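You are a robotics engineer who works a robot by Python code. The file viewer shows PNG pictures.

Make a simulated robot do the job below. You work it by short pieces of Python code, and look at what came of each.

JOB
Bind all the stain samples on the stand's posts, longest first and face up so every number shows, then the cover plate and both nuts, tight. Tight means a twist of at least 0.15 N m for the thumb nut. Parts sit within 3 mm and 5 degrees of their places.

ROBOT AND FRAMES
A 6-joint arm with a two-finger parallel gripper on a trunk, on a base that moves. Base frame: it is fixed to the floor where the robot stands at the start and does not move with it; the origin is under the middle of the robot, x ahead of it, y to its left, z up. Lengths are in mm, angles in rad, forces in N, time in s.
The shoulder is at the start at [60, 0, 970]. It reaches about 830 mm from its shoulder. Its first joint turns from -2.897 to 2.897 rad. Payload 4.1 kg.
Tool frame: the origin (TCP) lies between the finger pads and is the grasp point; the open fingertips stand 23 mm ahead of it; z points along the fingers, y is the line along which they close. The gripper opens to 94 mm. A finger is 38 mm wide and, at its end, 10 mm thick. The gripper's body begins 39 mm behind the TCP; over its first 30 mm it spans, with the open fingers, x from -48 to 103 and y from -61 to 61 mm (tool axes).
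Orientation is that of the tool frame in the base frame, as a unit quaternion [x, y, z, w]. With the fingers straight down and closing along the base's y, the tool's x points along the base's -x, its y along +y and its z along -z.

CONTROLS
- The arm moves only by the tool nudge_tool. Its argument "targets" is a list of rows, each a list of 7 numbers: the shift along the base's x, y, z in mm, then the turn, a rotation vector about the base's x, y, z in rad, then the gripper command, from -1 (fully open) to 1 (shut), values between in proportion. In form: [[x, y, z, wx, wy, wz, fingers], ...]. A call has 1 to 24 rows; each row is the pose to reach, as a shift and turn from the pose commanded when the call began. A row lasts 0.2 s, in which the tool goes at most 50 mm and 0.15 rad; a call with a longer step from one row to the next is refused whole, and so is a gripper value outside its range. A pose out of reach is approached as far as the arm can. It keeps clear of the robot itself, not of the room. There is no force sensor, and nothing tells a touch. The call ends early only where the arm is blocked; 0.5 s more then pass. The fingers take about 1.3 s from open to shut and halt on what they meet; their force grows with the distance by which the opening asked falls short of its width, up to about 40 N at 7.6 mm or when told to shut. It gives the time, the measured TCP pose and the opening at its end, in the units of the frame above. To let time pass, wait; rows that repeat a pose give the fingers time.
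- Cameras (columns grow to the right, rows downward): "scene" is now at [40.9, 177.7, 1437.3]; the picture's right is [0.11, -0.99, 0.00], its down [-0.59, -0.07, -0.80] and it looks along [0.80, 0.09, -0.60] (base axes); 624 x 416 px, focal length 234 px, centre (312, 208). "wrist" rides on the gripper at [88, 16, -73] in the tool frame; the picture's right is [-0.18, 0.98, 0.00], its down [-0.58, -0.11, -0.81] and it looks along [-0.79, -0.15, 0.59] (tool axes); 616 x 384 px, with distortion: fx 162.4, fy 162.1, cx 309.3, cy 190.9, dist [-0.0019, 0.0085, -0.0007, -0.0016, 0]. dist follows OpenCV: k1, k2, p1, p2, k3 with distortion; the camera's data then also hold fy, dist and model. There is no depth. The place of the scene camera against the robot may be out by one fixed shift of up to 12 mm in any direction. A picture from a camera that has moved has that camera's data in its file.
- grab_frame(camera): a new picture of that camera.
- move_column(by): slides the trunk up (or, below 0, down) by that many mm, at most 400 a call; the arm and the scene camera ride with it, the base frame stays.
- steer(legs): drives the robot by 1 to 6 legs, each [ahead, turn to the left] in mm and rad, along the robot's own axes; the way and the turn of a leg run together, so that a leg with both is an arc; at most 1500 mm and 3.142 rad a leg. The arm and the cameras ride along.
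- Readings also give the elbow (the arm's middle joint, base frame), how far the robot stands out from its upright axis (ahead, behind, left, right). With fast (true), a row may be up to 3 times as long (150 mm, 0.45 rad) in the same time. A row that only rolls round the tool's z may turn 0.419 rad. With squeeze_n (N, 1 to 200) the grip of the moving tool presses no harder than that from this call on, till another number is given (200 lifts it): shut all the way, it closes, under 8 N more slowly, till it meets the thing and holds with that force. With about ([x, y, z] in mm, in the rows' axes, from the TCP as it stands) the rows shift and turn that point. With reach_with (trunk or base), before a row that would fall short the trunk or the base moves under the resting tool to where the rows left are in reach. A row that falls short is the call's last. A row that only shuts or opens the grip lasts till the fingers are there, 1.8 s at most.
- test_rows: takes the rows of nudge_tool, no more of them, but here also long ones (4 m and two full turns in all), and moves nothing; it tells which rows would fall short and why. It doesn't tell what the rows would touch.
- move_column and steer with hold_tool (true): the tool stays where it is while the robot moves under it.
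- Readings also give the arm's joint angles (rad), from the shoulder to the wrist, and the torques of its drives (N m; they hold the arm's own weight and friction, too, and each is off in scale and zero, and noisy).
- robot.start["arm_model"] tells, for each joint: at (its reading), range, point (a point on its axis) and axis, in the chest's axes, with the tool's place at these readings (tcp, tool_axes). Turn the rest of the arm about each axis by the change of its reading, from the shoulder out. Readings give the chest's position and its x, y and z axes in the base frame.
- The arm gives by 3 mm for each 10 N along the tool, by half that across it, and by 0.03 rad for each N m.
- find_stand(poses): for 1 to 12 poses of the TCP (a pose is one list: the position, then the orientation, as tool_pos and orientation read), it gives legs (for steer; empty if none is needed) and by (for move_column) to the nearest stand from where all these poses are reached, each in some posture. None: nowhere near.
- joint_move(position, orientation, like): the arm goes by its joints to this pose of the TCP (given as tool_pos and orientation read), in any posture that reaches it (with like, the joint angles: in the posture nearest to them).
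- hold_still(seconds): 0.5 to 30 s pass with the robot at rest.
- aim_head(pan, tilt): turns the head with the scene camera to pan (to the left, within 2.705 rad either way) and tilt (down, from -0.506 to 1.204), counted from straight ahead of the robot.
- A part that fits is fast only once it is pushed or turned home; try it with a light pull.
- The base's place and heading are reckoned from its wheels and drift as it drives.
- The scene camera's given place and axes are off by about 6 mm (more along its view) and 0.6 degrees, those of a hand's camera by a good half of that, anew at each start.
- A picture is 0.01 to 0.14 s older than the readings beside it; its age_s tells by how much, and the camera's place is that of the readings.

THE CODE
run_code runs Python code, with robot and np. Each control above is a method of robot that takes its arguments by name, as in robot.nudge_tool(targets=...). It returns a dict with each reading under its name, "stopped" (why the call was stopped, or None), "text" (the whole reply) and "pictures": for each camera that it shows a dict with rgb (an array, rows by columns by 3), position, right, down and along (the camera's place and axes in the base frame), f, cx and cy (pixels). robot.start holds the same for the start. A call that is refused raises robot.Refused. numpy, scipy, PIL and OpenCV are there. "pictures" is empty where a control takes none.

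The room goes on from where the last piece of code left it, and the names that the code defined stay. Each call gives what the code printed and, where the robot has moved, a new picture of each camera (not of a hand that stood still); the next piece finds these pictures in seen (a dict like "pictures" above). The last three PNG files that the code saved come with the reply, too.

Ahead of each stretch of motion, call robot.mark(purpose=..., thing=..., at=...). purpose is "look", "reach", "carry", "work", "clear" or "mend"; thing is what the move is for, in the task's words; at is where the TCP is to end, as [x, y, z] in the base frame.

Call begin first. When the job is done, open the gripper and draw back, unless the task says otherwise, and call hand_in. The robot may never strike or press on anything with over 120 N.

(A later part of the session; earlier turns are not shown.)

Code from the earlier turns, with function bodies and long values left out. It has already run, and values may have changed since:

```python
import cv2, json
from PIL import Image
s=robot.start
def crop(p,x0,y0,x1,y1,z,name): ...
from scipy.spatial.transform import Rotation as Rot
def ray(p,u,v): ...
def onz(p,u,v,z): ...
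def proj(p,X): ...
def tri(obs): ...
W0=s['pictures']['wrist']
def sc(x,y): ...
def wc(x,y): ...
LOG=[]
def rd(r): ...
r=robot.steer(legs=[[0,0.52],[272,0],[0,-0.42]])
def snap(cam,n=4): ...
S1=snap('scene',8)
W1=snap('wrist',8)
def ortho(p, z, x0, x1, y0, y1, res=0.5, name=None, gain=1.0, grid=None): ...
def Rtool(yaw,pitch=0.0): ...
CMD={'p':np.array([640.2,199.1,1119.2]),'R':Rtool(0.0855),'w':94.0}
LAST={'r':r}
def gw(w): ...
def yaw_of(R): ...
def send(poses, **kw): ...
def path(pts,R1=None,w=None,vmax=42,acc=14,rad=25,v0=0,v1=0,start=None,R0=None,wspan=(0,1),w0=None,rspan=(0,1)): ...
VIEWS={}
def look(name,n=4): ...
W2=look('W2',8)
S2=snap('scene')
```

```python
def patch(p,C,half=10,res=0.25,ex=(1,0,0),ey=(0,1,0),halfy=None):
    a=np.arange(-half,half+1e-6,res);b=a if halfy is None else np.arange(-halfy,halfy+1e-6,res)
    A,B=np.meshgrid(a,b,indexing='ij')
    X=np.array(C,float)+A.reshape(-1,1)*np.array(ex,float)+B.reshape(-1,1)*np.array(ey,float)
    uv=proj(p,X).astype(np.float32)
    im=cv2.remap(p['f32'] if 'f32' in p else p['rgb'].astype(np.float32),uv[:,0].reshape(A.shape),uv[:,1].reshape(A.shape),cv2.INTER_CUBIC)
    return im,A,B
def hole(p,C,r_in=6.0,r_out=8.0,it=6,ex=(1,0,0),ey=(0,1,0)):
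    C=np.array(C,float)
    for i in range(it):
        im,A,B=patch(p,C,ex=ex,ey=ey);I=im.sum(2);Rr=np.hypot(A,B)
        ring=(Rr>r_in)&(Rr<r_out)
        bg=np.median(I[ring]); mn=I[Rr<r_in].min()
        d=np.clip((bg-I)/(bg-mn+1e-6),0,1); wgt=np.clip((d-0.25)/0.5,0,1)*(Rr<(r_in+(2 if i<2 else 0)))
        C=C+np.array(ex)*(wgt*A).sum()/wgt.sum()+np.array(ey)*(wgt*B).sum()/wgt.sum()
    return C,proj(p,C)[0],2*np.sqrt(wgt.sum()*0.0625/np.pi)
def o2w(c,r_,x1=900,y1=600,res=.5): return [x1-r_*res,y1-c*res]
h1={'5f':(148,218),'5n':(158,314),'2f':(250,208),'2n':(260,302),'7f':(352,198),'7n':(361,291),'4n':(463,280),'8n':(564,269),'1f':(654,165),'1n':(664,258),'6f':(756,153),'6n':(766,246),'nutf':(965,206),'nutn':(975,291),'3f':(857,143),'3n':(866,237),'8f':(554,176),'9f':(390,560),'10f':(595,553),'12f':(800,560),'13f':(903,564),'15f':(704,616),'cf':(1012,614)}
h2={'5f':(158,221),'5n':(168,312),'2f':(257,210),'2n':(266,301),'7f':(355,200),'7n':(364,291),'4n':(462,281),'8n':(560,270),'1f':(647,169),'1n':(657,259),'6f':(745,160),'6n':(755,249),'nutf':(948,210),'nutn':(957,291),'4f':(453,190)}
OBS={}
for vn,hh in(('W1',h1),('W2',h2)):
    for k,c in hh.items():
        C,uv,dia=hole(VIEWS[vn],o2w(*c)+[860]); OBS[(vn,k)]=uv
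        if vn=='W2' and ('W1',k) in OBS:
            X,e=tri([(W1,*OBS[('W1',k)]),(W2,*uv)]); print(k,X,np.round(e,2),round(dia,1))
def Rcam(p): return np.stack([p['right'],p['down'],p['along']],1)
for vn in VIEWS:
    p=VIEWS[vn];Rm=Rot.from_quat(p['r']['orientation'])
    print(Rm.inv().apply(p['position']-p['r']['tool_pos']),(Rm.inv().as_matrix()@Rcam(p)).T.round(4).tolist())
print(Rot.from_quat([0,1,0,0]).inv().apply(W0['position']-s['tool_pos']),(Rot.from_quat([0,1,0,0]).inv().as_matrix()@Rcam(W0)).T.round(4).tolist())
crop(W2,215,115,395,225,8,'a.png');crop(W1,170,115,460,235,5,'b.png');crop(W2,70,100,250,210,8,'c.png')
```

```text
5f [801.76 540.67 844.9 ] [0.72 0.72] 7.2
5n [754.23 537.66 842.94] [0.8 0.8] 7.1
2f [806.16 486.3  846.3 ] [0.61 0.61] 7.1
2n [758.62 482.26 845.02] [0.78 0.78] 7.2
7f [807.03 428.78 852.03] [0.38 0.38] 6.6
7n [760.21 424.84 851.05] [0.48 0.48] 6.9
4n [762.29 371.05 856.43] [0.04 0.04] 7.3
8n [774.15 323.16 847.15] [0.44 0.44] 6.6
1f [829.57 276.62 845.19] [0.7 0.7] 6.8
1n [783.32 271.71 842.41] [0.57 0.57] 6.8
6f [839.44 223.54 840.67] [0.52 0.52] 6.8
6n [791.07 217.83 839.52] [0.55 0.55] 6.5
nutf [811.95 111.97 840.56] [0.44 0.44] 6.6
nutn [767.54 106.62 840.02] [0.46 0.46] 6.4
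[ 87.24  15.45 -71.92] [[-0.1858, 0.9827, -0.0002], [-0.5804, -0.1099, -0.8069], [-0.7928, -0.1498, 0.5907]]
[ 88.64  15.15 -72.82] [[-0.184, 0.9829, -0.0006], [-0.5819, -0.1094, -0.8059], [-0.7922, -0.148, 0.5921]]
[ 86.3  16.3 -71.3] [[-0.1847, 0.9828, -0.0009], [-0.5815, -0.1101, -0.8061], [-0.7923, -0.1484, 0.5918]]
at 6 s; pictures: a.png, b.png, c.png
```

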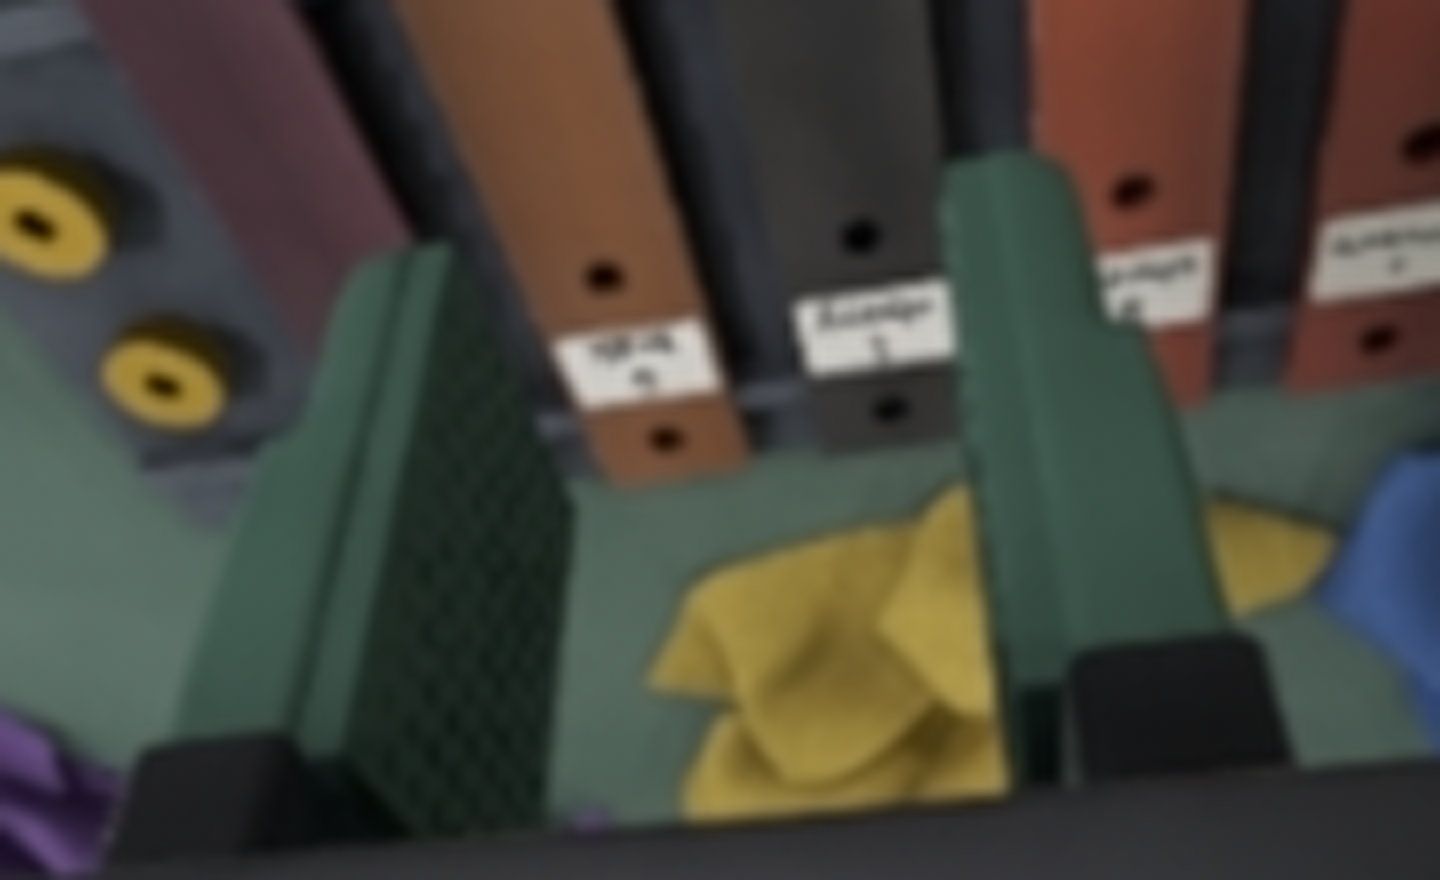

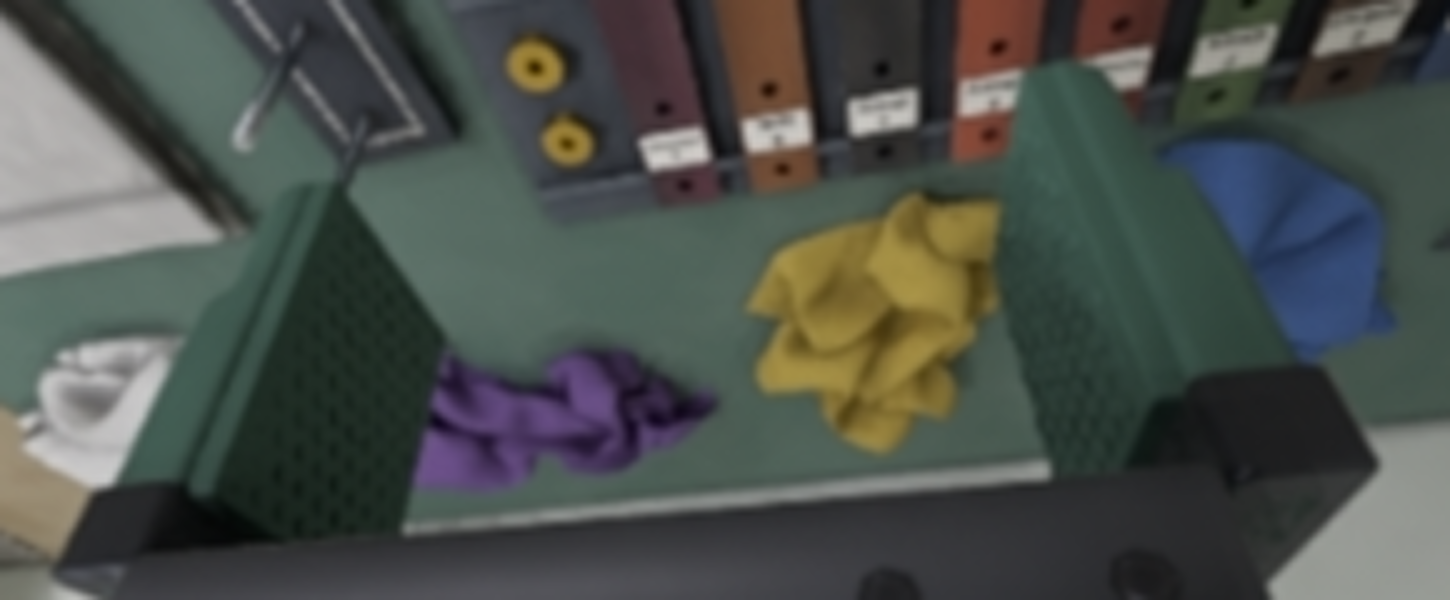

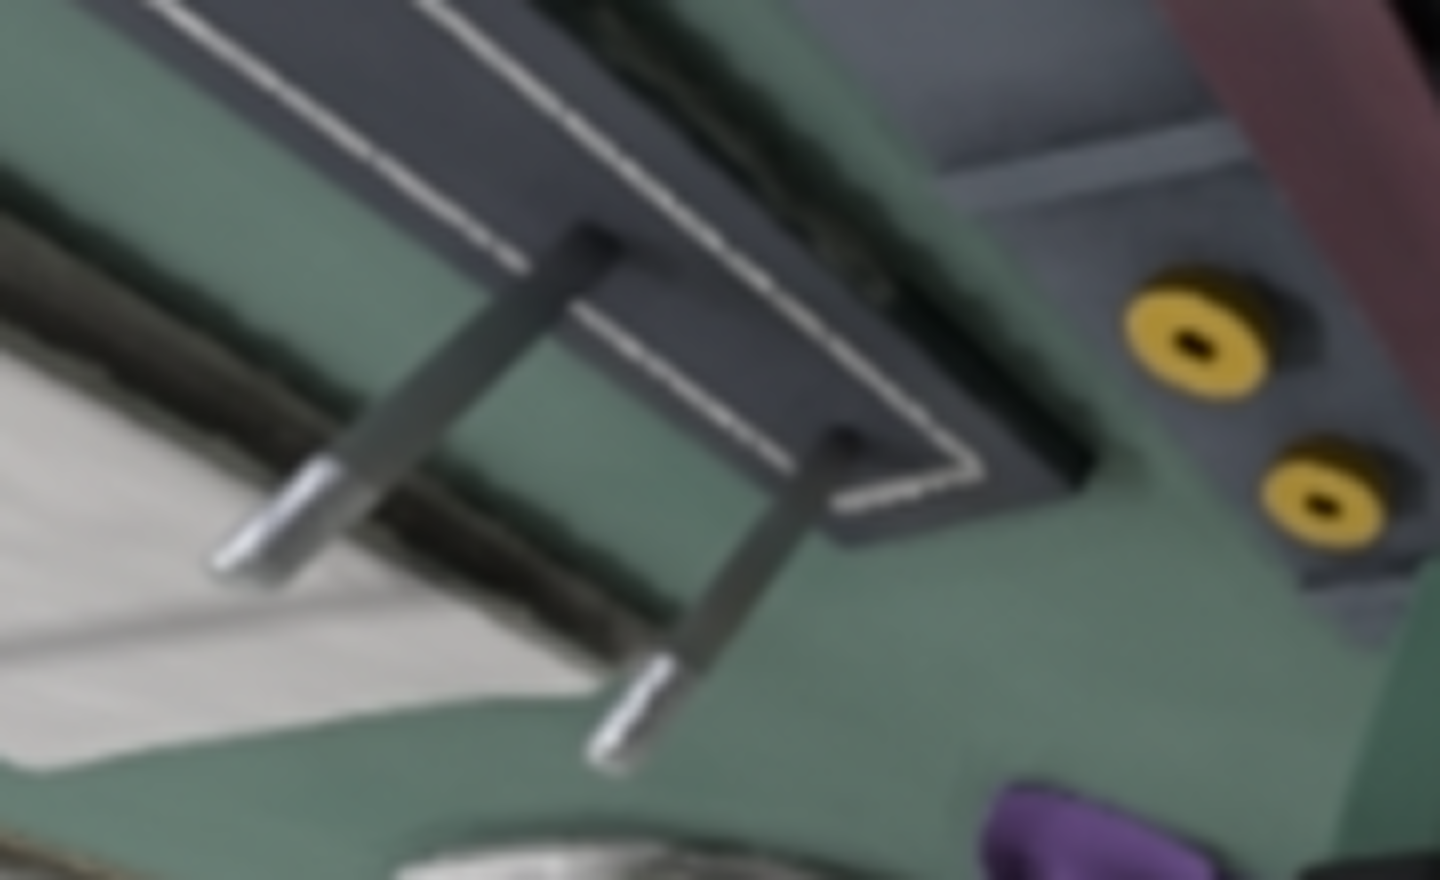

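```python
from scipy.optimize import least_squares
from scipy.ndimage import map_coordinates
RC0=np.array([[-0.1847,0.9828,-0.0006],[-0.5813,-0.1098,-0.8062],[-0.7924,-0.1487,0.5915]]).T
U_,_,Vt=np.linalg.svd(RC0);RC0=U_@Vt
TC0=np.array([87.5,15.7,-72.2])
def mkcam(pos,Rm,base=W1,img=None):
    d={k:base[k] for k in('f','fy','cx','cy','dist')}
    d.update(position=np.array(pos,float),right=Rm[:,0],down=Rm[:,1],along=Rm[:,2])
    if img is not None: d['rgb']=img['rgb'];d['f32']=img['f32']
    return d
TCAM=mkcam(TC0,RC0)
def cp(x,y,x0,y0,z): return (x0+(x+.5)/z-.5,y0+(y+.5)/z-.5)
fobs=[('n',-20.65,cp(447,243,215,115,8)),('f',-20.65,cp(575,490,215,115,8)),('n',20.65,cp(945,160,215,115,8)),('n',-47.05,cp(338,183,170,115,5)),('f',-47.05,cp(447,345,170,115,5)),('n',47.05,cp(1027,70,170,115,5)),('f',47.05,cp(1000,240,170,115,5))]
for k,y,uv in fobs:
    o,d=ray(TCAM,*uv); print(k,y,np.round(uv,1),o+d*(23-o[2])/d[2])
def res(x):
    c=mkcam(TC0+x[:3],Rot.from_rotvec(x[3:6]).as_matrix()@RC0)
    e=[(proj(c,[x[6] if k=='n' else -x[6],y,23])[0]-uv)/0.5 for k,y,uv in fobs]
    return np.r_[np.ravel(e),x[:3]/3,x[3:6]/0.005,(x[6]-19)/2]
f=least_squares(res,[0,0,0,0,0,0,19.]);print(f.x*[1,1,1,1e3,1e3,1e3,1],f.fun, np.sqrt(np.diag(np.linalg.inv(f.jac.T@f.jac))))
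def overlay(p,cam,segs,x0,y0,x1,y1,z,name,gain=1.0,col=(255,255,0),pts=None):
    im=cv2.resize(np.clip(p['f32'][y0:y1,x0:x1]*gain,0,255).astype(np.uint8),None,fx=z,fy=z,interpolation=cv2.INTER_CUBIC)
    for sg in segs:
        uv=(proj(cam,sg)-[x0,y0]+.5)*z-.5
        cv2.polylines(im,[np.round(uv*16).astype(np.int32)],False,col,1,cv2.LINE_AA,4)
    if pts is not None:
        for u in (proj(cam,pts)-[x0,y0]+.5)*z-.5: cv2.circle(im,(int(round(u[0])),int(round(u[1]))),2,(255,0,0),-1)
    if name: Image.fromarray(im).save(name)
    return im
c=mkcam(TC0+f.x[:3],Rot.from_rotvec(f.x[3:6]).as_matrix()@RC0);a=f.x[6]
pad=lambda y:[[a,y,-20],[a,y,23],[-a,y,23],[-a,y,-20]]
overlay(W2,c,[pad(20.65),pad(-20.65)],215,115,395,225,8,'a.png',1.6)
overlay(W0 if 'f32' in W0 else W1,c,[pad(47.05),pad(-47.05)],170,115,460,235,5,'b.png',1.6)
```

```text
n -20.65 [270.4 144.9] [ 19.73 -25.2   23.  ]
f -20.65 [286.4 175.8] [-14.23 -23.81  23.  ]
n 20.65 [332.7 134.6] [20.1  19.12 23.  ]
n -47.05 [237.2 151.2] [ 18.87 -51.52  23.  ]
f -47.05 [259.  183.6] [-20.01 -52.17  23.  ]
n 47.05 [375.  128.6] [19.48 46.53 23.  ]
f 47.05 [369.6 162.6] [-11.27  46.4   23.  ]
[ -5.67   1.64   3.75 -10.59  -2.27  11.39  16.58] [ 3.29  0.9   0.88  1.69 -0.59  0.46 -0.7   0.69 -2.4  -5.57 -0.52 -2.59 -0.16  4.37 -1.89  0.55  1.25 -2.12 -0.45  2.28 -1.21] [0.57 0.59 0.52 0.   0.   0.   0.2 ]
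at 6 s; pictures: a.png, b.png
```

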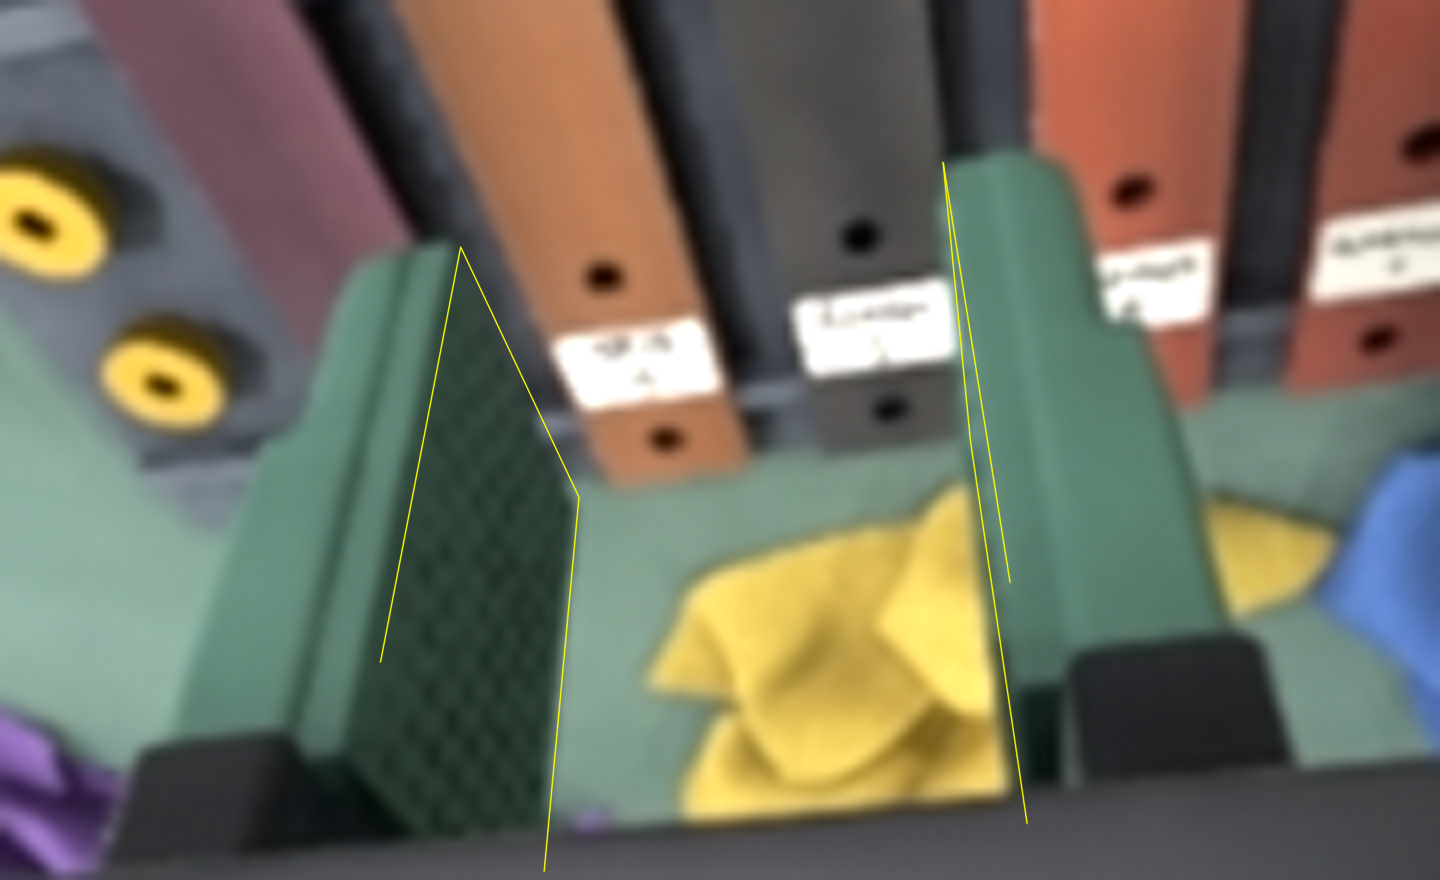

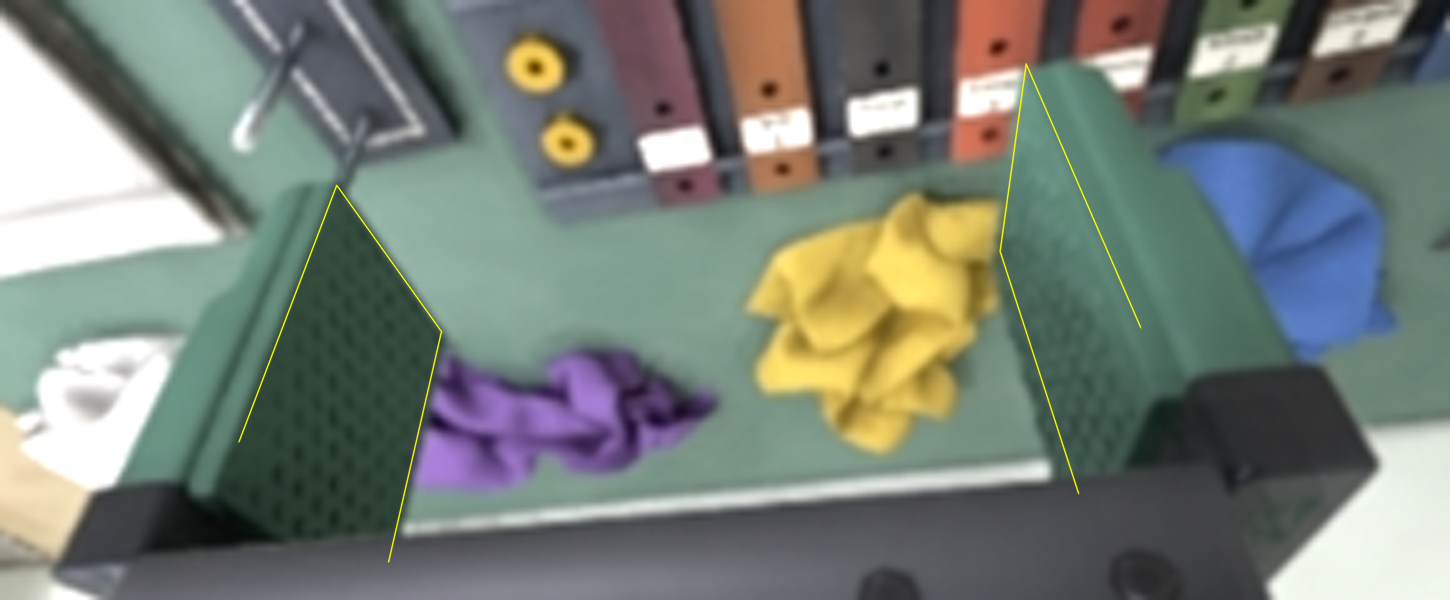

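```python
hs={'5f':(124,194),'5n':(135,291),'2n':(240,281),'7f':(333,175),'7n':(344,271),'4f':(436,165),'8f':(540,156),'8n':(549,252),'1f':(641,146),'1n':(652,243),'6f':(743,137),'6n':(755,233),'3f':(847,127),'3n':(857,224),'nutf':(956,194),'nutn':(966,280),
'11f':(169,598),'11n':(179,693),'16f':(281,665),'16n':(291,761),'9f':(373,546),'9n':(382,643),'14f':(484,613),'14n':(494,709),'10f':(579,543),'10n':(589,637),'15f':(691,609),'15n':(701,705),'12f':(788,552),'12n':(798,648),'13f':(891,558),'13n':(901,653),'cf':(1001,609),'cn':(1010,705)}
VIEWS['S1']=S1
for k,c_ in hs.items():
    C,uv,dia=hole(S1,o2w(*c_)+[860],r_in=6.5,r_out=9); OBS[('S1',k)]=uv
def camof(v,dm,dv):
    p=VIEWS[v];R=Rcam(p);U_,_,Vt=np.linalg.svd(R);R=U_@Vt
    if v[0]=='S':
        d=dict(p);Rn=Rot.from_rotvec(dv[3:]).as_matrix()@R;pos=p['position']+dv[:3]
        d.update(position=pos,right=Rn[:,0],down=Rn[:,1],along=Rn[:,2]);return d
    Rt=R@RC0.T
    pos=p['position']+Rt@dm[:3]+dv[:3]
    Rn=Rot.from_rotvec(dv[3:]).as_matrix()@Rt@Rot.from_rotvec(dm[3:]).as_matrix()@RC0
    return mkcam(pos,Rn,img=p)
def BA(views,verbose=True):
    keys=sorted({k for v,k in OBS if v in views})
    P0={}
    for k in keys:
        v=[v for v in views if (v,k) in OBS][0];P0[k]=onz(VIEWS[v],*OBS[(v,k)],848)
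    nv=len(views)
    def unpack(x):
        dm=x[:6];dv=x[6:6+6*nv].reshape(nv,6);g=x[6+6*nv:9+6*nv];xy=x[9+6*nv:].reshape(-1,2)
        return dm,dv,g,{k:np.r_[xy[i],g[1] if k.startswith('nut') else g[0]] for i,k in enumerate(keys)}
    def res(x):
        dm,dv,g,P=unpack(x);e=[dm[:3]/2.5,dm[3:]/0.005]
        for i,v in enumerate(views):
            c=camof(v,dm,dv[i]);ks=[k for k in keys if (v,k) in OBS]
            e.append(((proj(c,[P[k] for k in ks])-[OBS[(v,k)] for k in ks])/0.12).ravel())
            e.append(dv[i]/([8,8,8,.01,.01,.01] if v[0]=='S' else [.6,.6,.6,.002,.002,.002]))
        e.append([(np.linalg.norm(P[k]-P[k[:-1]+'n'])-g[2])/0.05 for k in keys if k[-1]=='f' and k[:-1]+'n' in P and not k.startswith('nut')])
        return np.concatenate(e)
    x0=np.r_[np.zeros(6+6*nv),848,845,48,np.ravel([P0[k][:2] for k in keys])]
    f=least_squares(res,x0,loss='soft_l1',f_scale=2,x_scale='jac');dm,dv,g,P=unpack(f.x)
    sd=np.sqrt(np.diag(np.linalg.inv(f.jac.T@f.jac)));sc_=np.array([1,1,1,1e3,1e3,1e3])
    if verbose:
        print('rms',np.sqrt(np.mean(f.fun**2)),'mount',dm*sc_,'+-',sd[:6]*sc_,'g',g,'+-',sd[6+6*nv:9+6*nv])
        for i,v in enumerate(views): print(v,dv[i]*sc_)
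    return dm,{v:camof(v,dm,dv[i]) for i,v in enumerate(views)},g,P
dm,CAMS,g,P=BA(['W1','W2','S1'])
for k in [str(i) for i in range(1,17)]+['c','nut']:
    d=P[k+'f']-P[k+'n'];print(k,P[k+'n'],P[k+'f'],round(np.arctan2(d[1],d[0]),3))
ortho(CAMS['W1'],g[0],560,900,-80,600,0.5,'a.png',1.3,50)
ortho(CAMS['W2'],g[0],600,860,60,400,0.25,'b.png',1.5,20)
```

```text
rms 0.476433771942351 mount [-0.85 -0.6   0.59  3.47 -3.15 -0.57] +- [2.49 2.43 2.44 2.14 2.97 4.27] g [840.21 841.56  49.82] +- [3.08 3.07 0.3 ]
W1 [ 0.12  0.29 -0.07  0.42 -1.17 -0.75]
W2 [-0.07 -0.33  0.03 -0.93  0.6   0.85]
S1 [-11.62   5.74   6.33 -16.36   4.03   3.33]
1 [787.   270.56 840.21] [836.53 275.94 840.21] 0.108
2 [763.1  484.46 840.21] [812.61 490.01 840.21] 0.112
3 [798.62 162.95 840.21] [848.16 168.28 840.21] 0.107
4 [774.92 377.61 840.21] [824.45 382.92 840.21] 0.107
5 [757.2  538.19 840.21] [806.71 543.69 840.21] 0.111
6 [792.86 216.49 840.21] [842.34 222.26 840.21] 0.116
7 [768.95 430.69 840.21] [818.52 435.66 840.21] 0.1
8 [780.94 323.84 840.21] [830.48 329.2  840.21] 0.108
9 [577.01 409.37 840.21] [626.49 415.1  840.21] 0.115
10 [581.05 301.7  840.21] [630.58 307.11 840.21] 0.109
11 [549.47 514.97 840.21] [599.03 520.05 840.21] 0.102
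12 [577.02 192.99 840.21] [626.53 198.56 840.21] 0.112
13 [574.99 138.39 840.21] [624.51 143.84 840.21] 0.11
14 [543.28 351.13 840.21] [592.78 356.8  840.21] 0.114
15 [547.16 243.76 840.21] [596.7  249.07 840.21] 0.107
16 [515.53 456.47 840.21] [565.05 461.97 840.21] 0.111
c [548.63  80.81 840.21] [598.15  86.31 840.21] 0.111
nut [769.09 105.7  841.56] [813.95 110.77 841.56] 0.112
at 6 s; pictures: a.png, b.png
```

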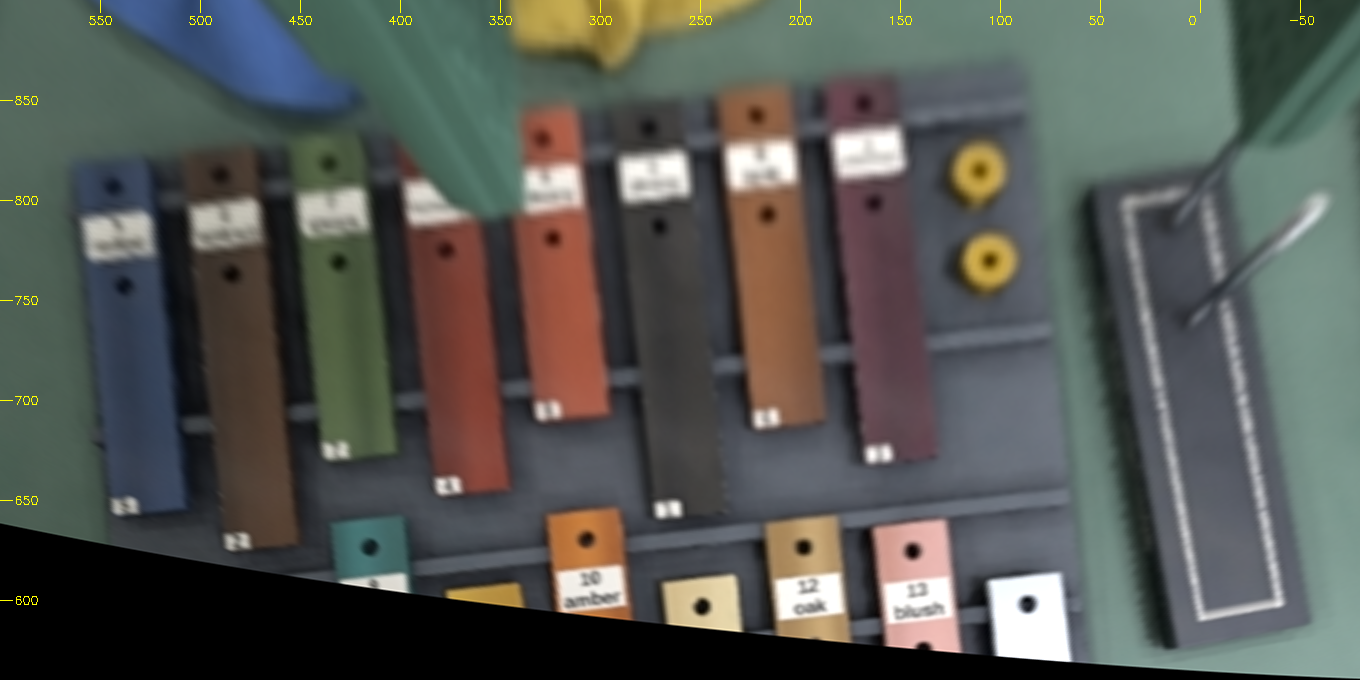

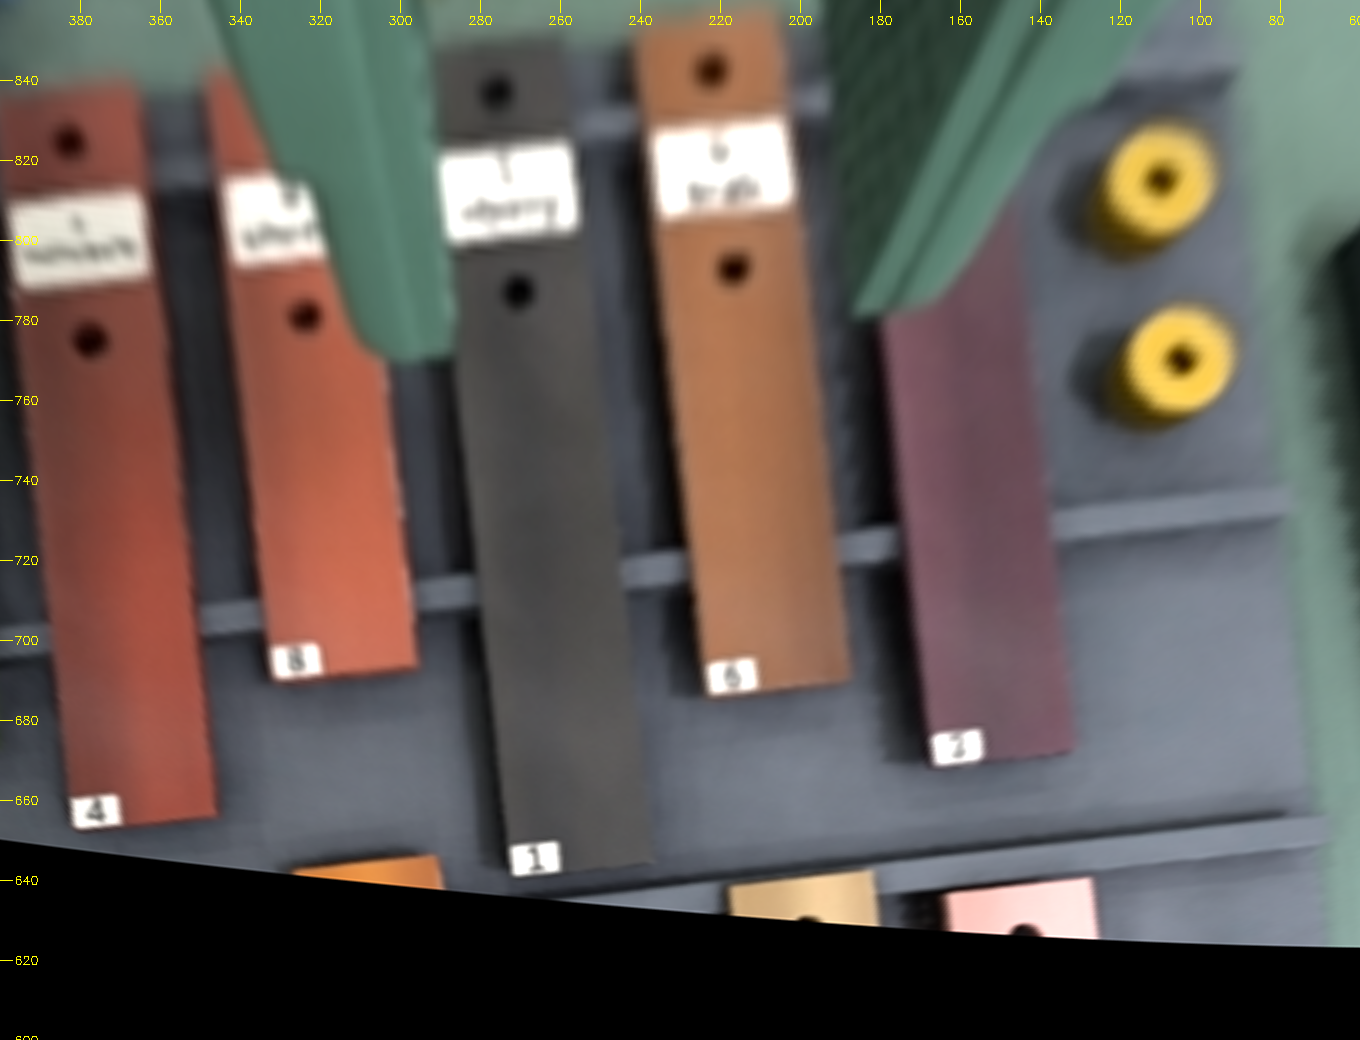

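```python
C1,C2,CS=CAMS['W1'],CAMS['W2'],CAMS['S1']
print('near top',tri([(C2,100.6,170.2),(C1,218.2,142.2),(CS,454.2,268.2)]))
print('far top',tri([(C2,146.4,193.6),(CS,446.8,255)]))
print('near base',tri([(C2,144.2,130.2),(C1,229.2,121.6),(CS,444.6,285.2)]))
print('far base',tri([(C2,175.2,155.2),(C1,241.6,139.6),(CS,437.6,271.6)]))
print('outline corner',tri([(C2,*cp(982,468,70,100,8)),(C1,*cp(424,131,170,115,5)),(CS,*cp(995,196,230,230,5))]))
print('stand corner',tri([(C2,*cp(1075,490,70,100,8)),(C1,*cp(450,140,170,115,5)),(CS,*cp(962,183,230,230,5))]))
print('thread start near',[ (z,proj(C2,[752,14,z])[0].round(1)) for z in (880,890,900,910)],cp(352,478,70,100,8))
for n,c_ in (('a.png',C1),('b.png',C2),('c.png',CS)): ortho(c_,835,480,880,-80,230,0.33,n,1.8,20)
```

```text
near top (array([739.58,   4.67, 921.92]), [0.12605459637600516, 0.7432369814808713, 0.8124861608826137])
far top (array([790.4 ,  11.04, 920.52]), [0.31266375716631933, 0.312663757166263])
near base (array([744.06,  -0.13, 836.71]), [2.3773557256389104, 1.0935824898536393, 1.4014947315475719])
far base (array([795.14,   7.35, 835.59]), [2.0882891998115465, 1.9538060239553463, 1.6219184102087578])
outline corner (array([801.16,  36.34, 836.92]), [0.7758426677471422, 1.5549891591460285, 0.932616179196699])
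stand corner (array([809.94,  51.07, 835.1 ]), [0.1671218647599743, 2.7524747121884627, 2.6118558992782233])
thread start near [(880, array([140.5, 154.3])), (890, array([135.9, 159.2])), (900, array([131.1, 164.4])), (910, array([125.9, 169.8]))] (113.5625, 159.3125)
at 6 s; pictures: a.png, b.png, c.png
```

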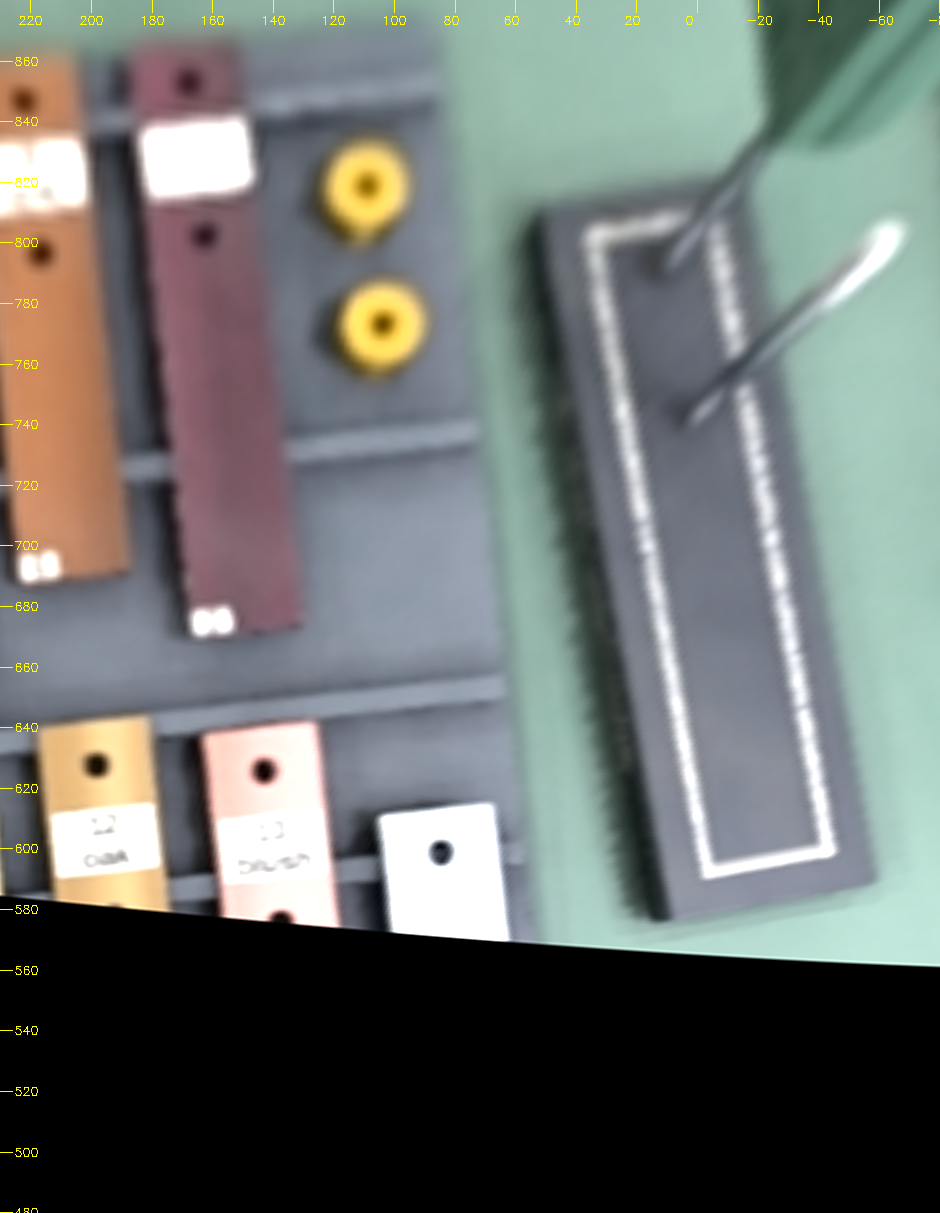

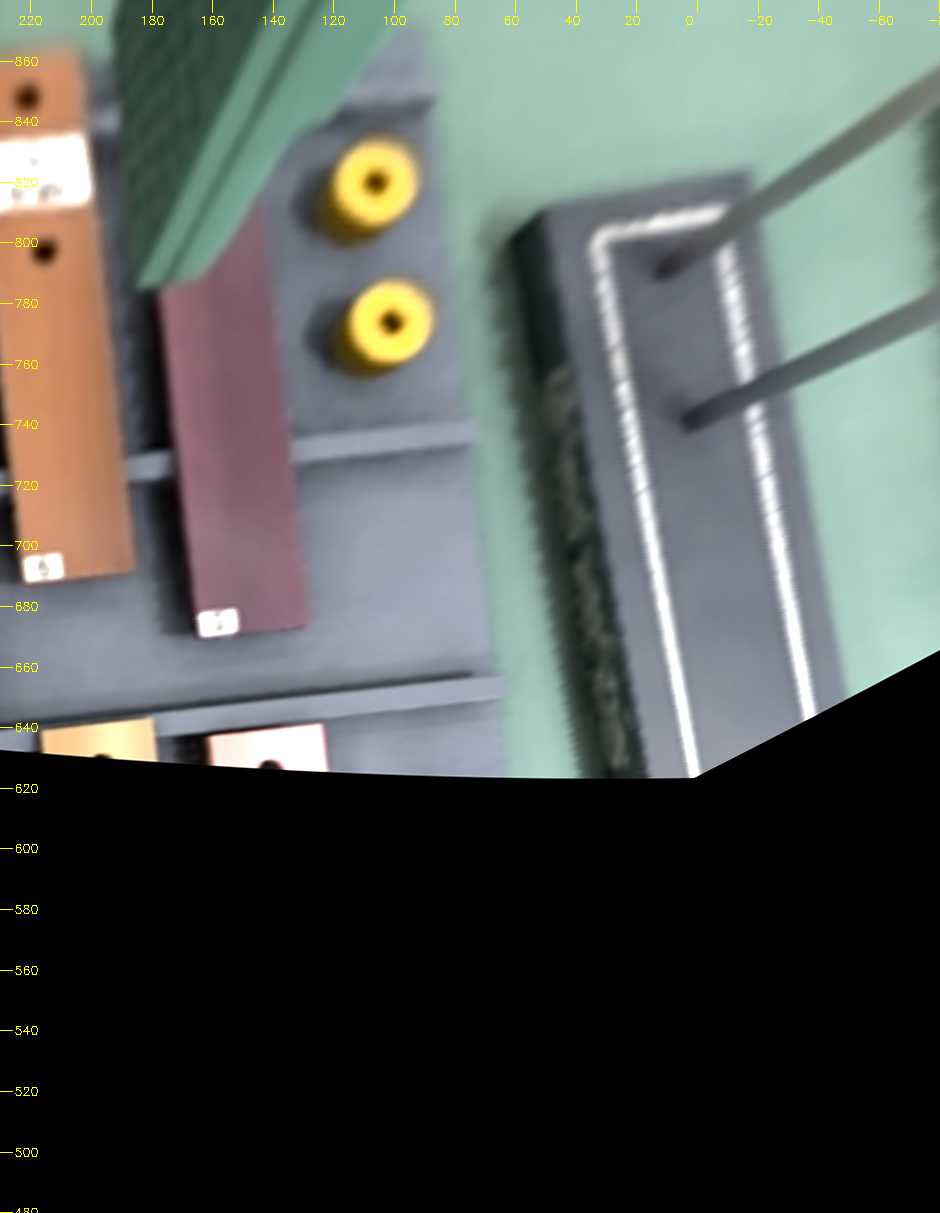

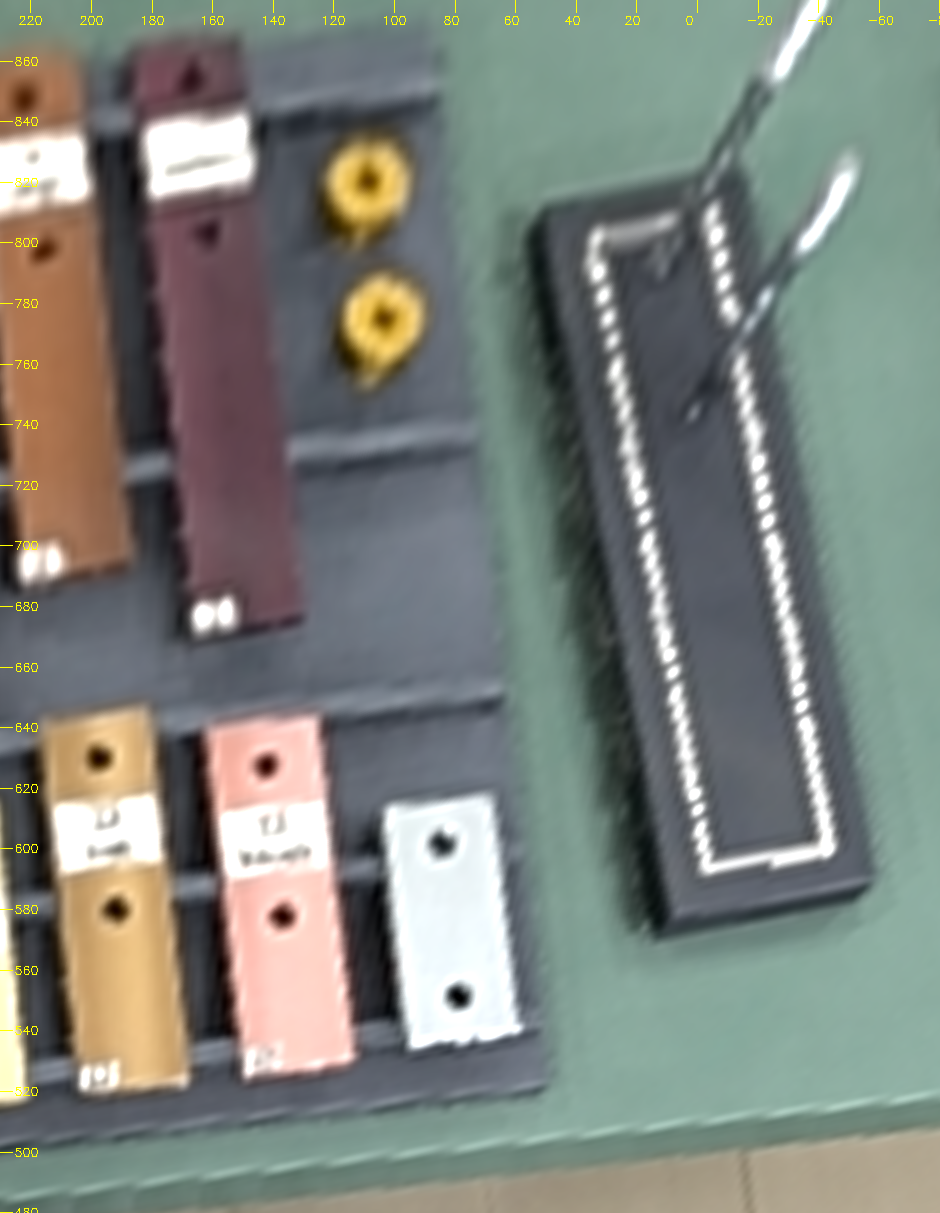

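```python
Rm=Rot.from_quat(W1['r']['orientation']);tp=np.array(W1['r']['tool_pos'])
T=lambda X: Rm.apply(np.array(X,float))+tp
def rect(x0,x1,y0,y1,z): return [[x0,y0,z],[x1,y0,z],[x1,y1,z],[x0,y1,z],[x0,y0,z]]
segs=[T(rect(-48,27,-53,53,-39)),T(rect(-27,27,-53,53,-39)),T(rect(-19,19,47,57,23)),T(rect(-19,19,-47,-57,23))]
a_=overlay(S1,CS,segs,365,170,465,255,12,'a.png',2.2)
overlay(S1,CS,[],365,170,465,255,12,'b.png',2.2)
for nm,uv in (('rail low left',(176,272)),('rail edge L',(190,236)),('rail edge R',(413,209)),('rail corner R',(434,262))):
    o,d=ray(TCAM,*uv);print(nm,o+d*(-39-o[2])/d[2],o+d*(27-o[0])/d[0])
crop({'rgb':np.clip(W2['f32']*2,0,255).astype(np.uint8)},110,190,510,384,3,'c.png')
```

```text
rail low left [ -74.33 -158.56  -39.  ] [ 27.   -49.44 -59.79]
rail edge L [ 13.68 -65.2  -39.  ] [ 27.   -50.6  -44.99]
rail edge R [ 22.8   46.74 -39.  ] [ 27.    44.73 -41.15]
rail corner R [-78.95  93.86 -39.  ] [ 27.    44.11 -60.13]
at 6 s; pictures: a.png, b.png, c.png
```

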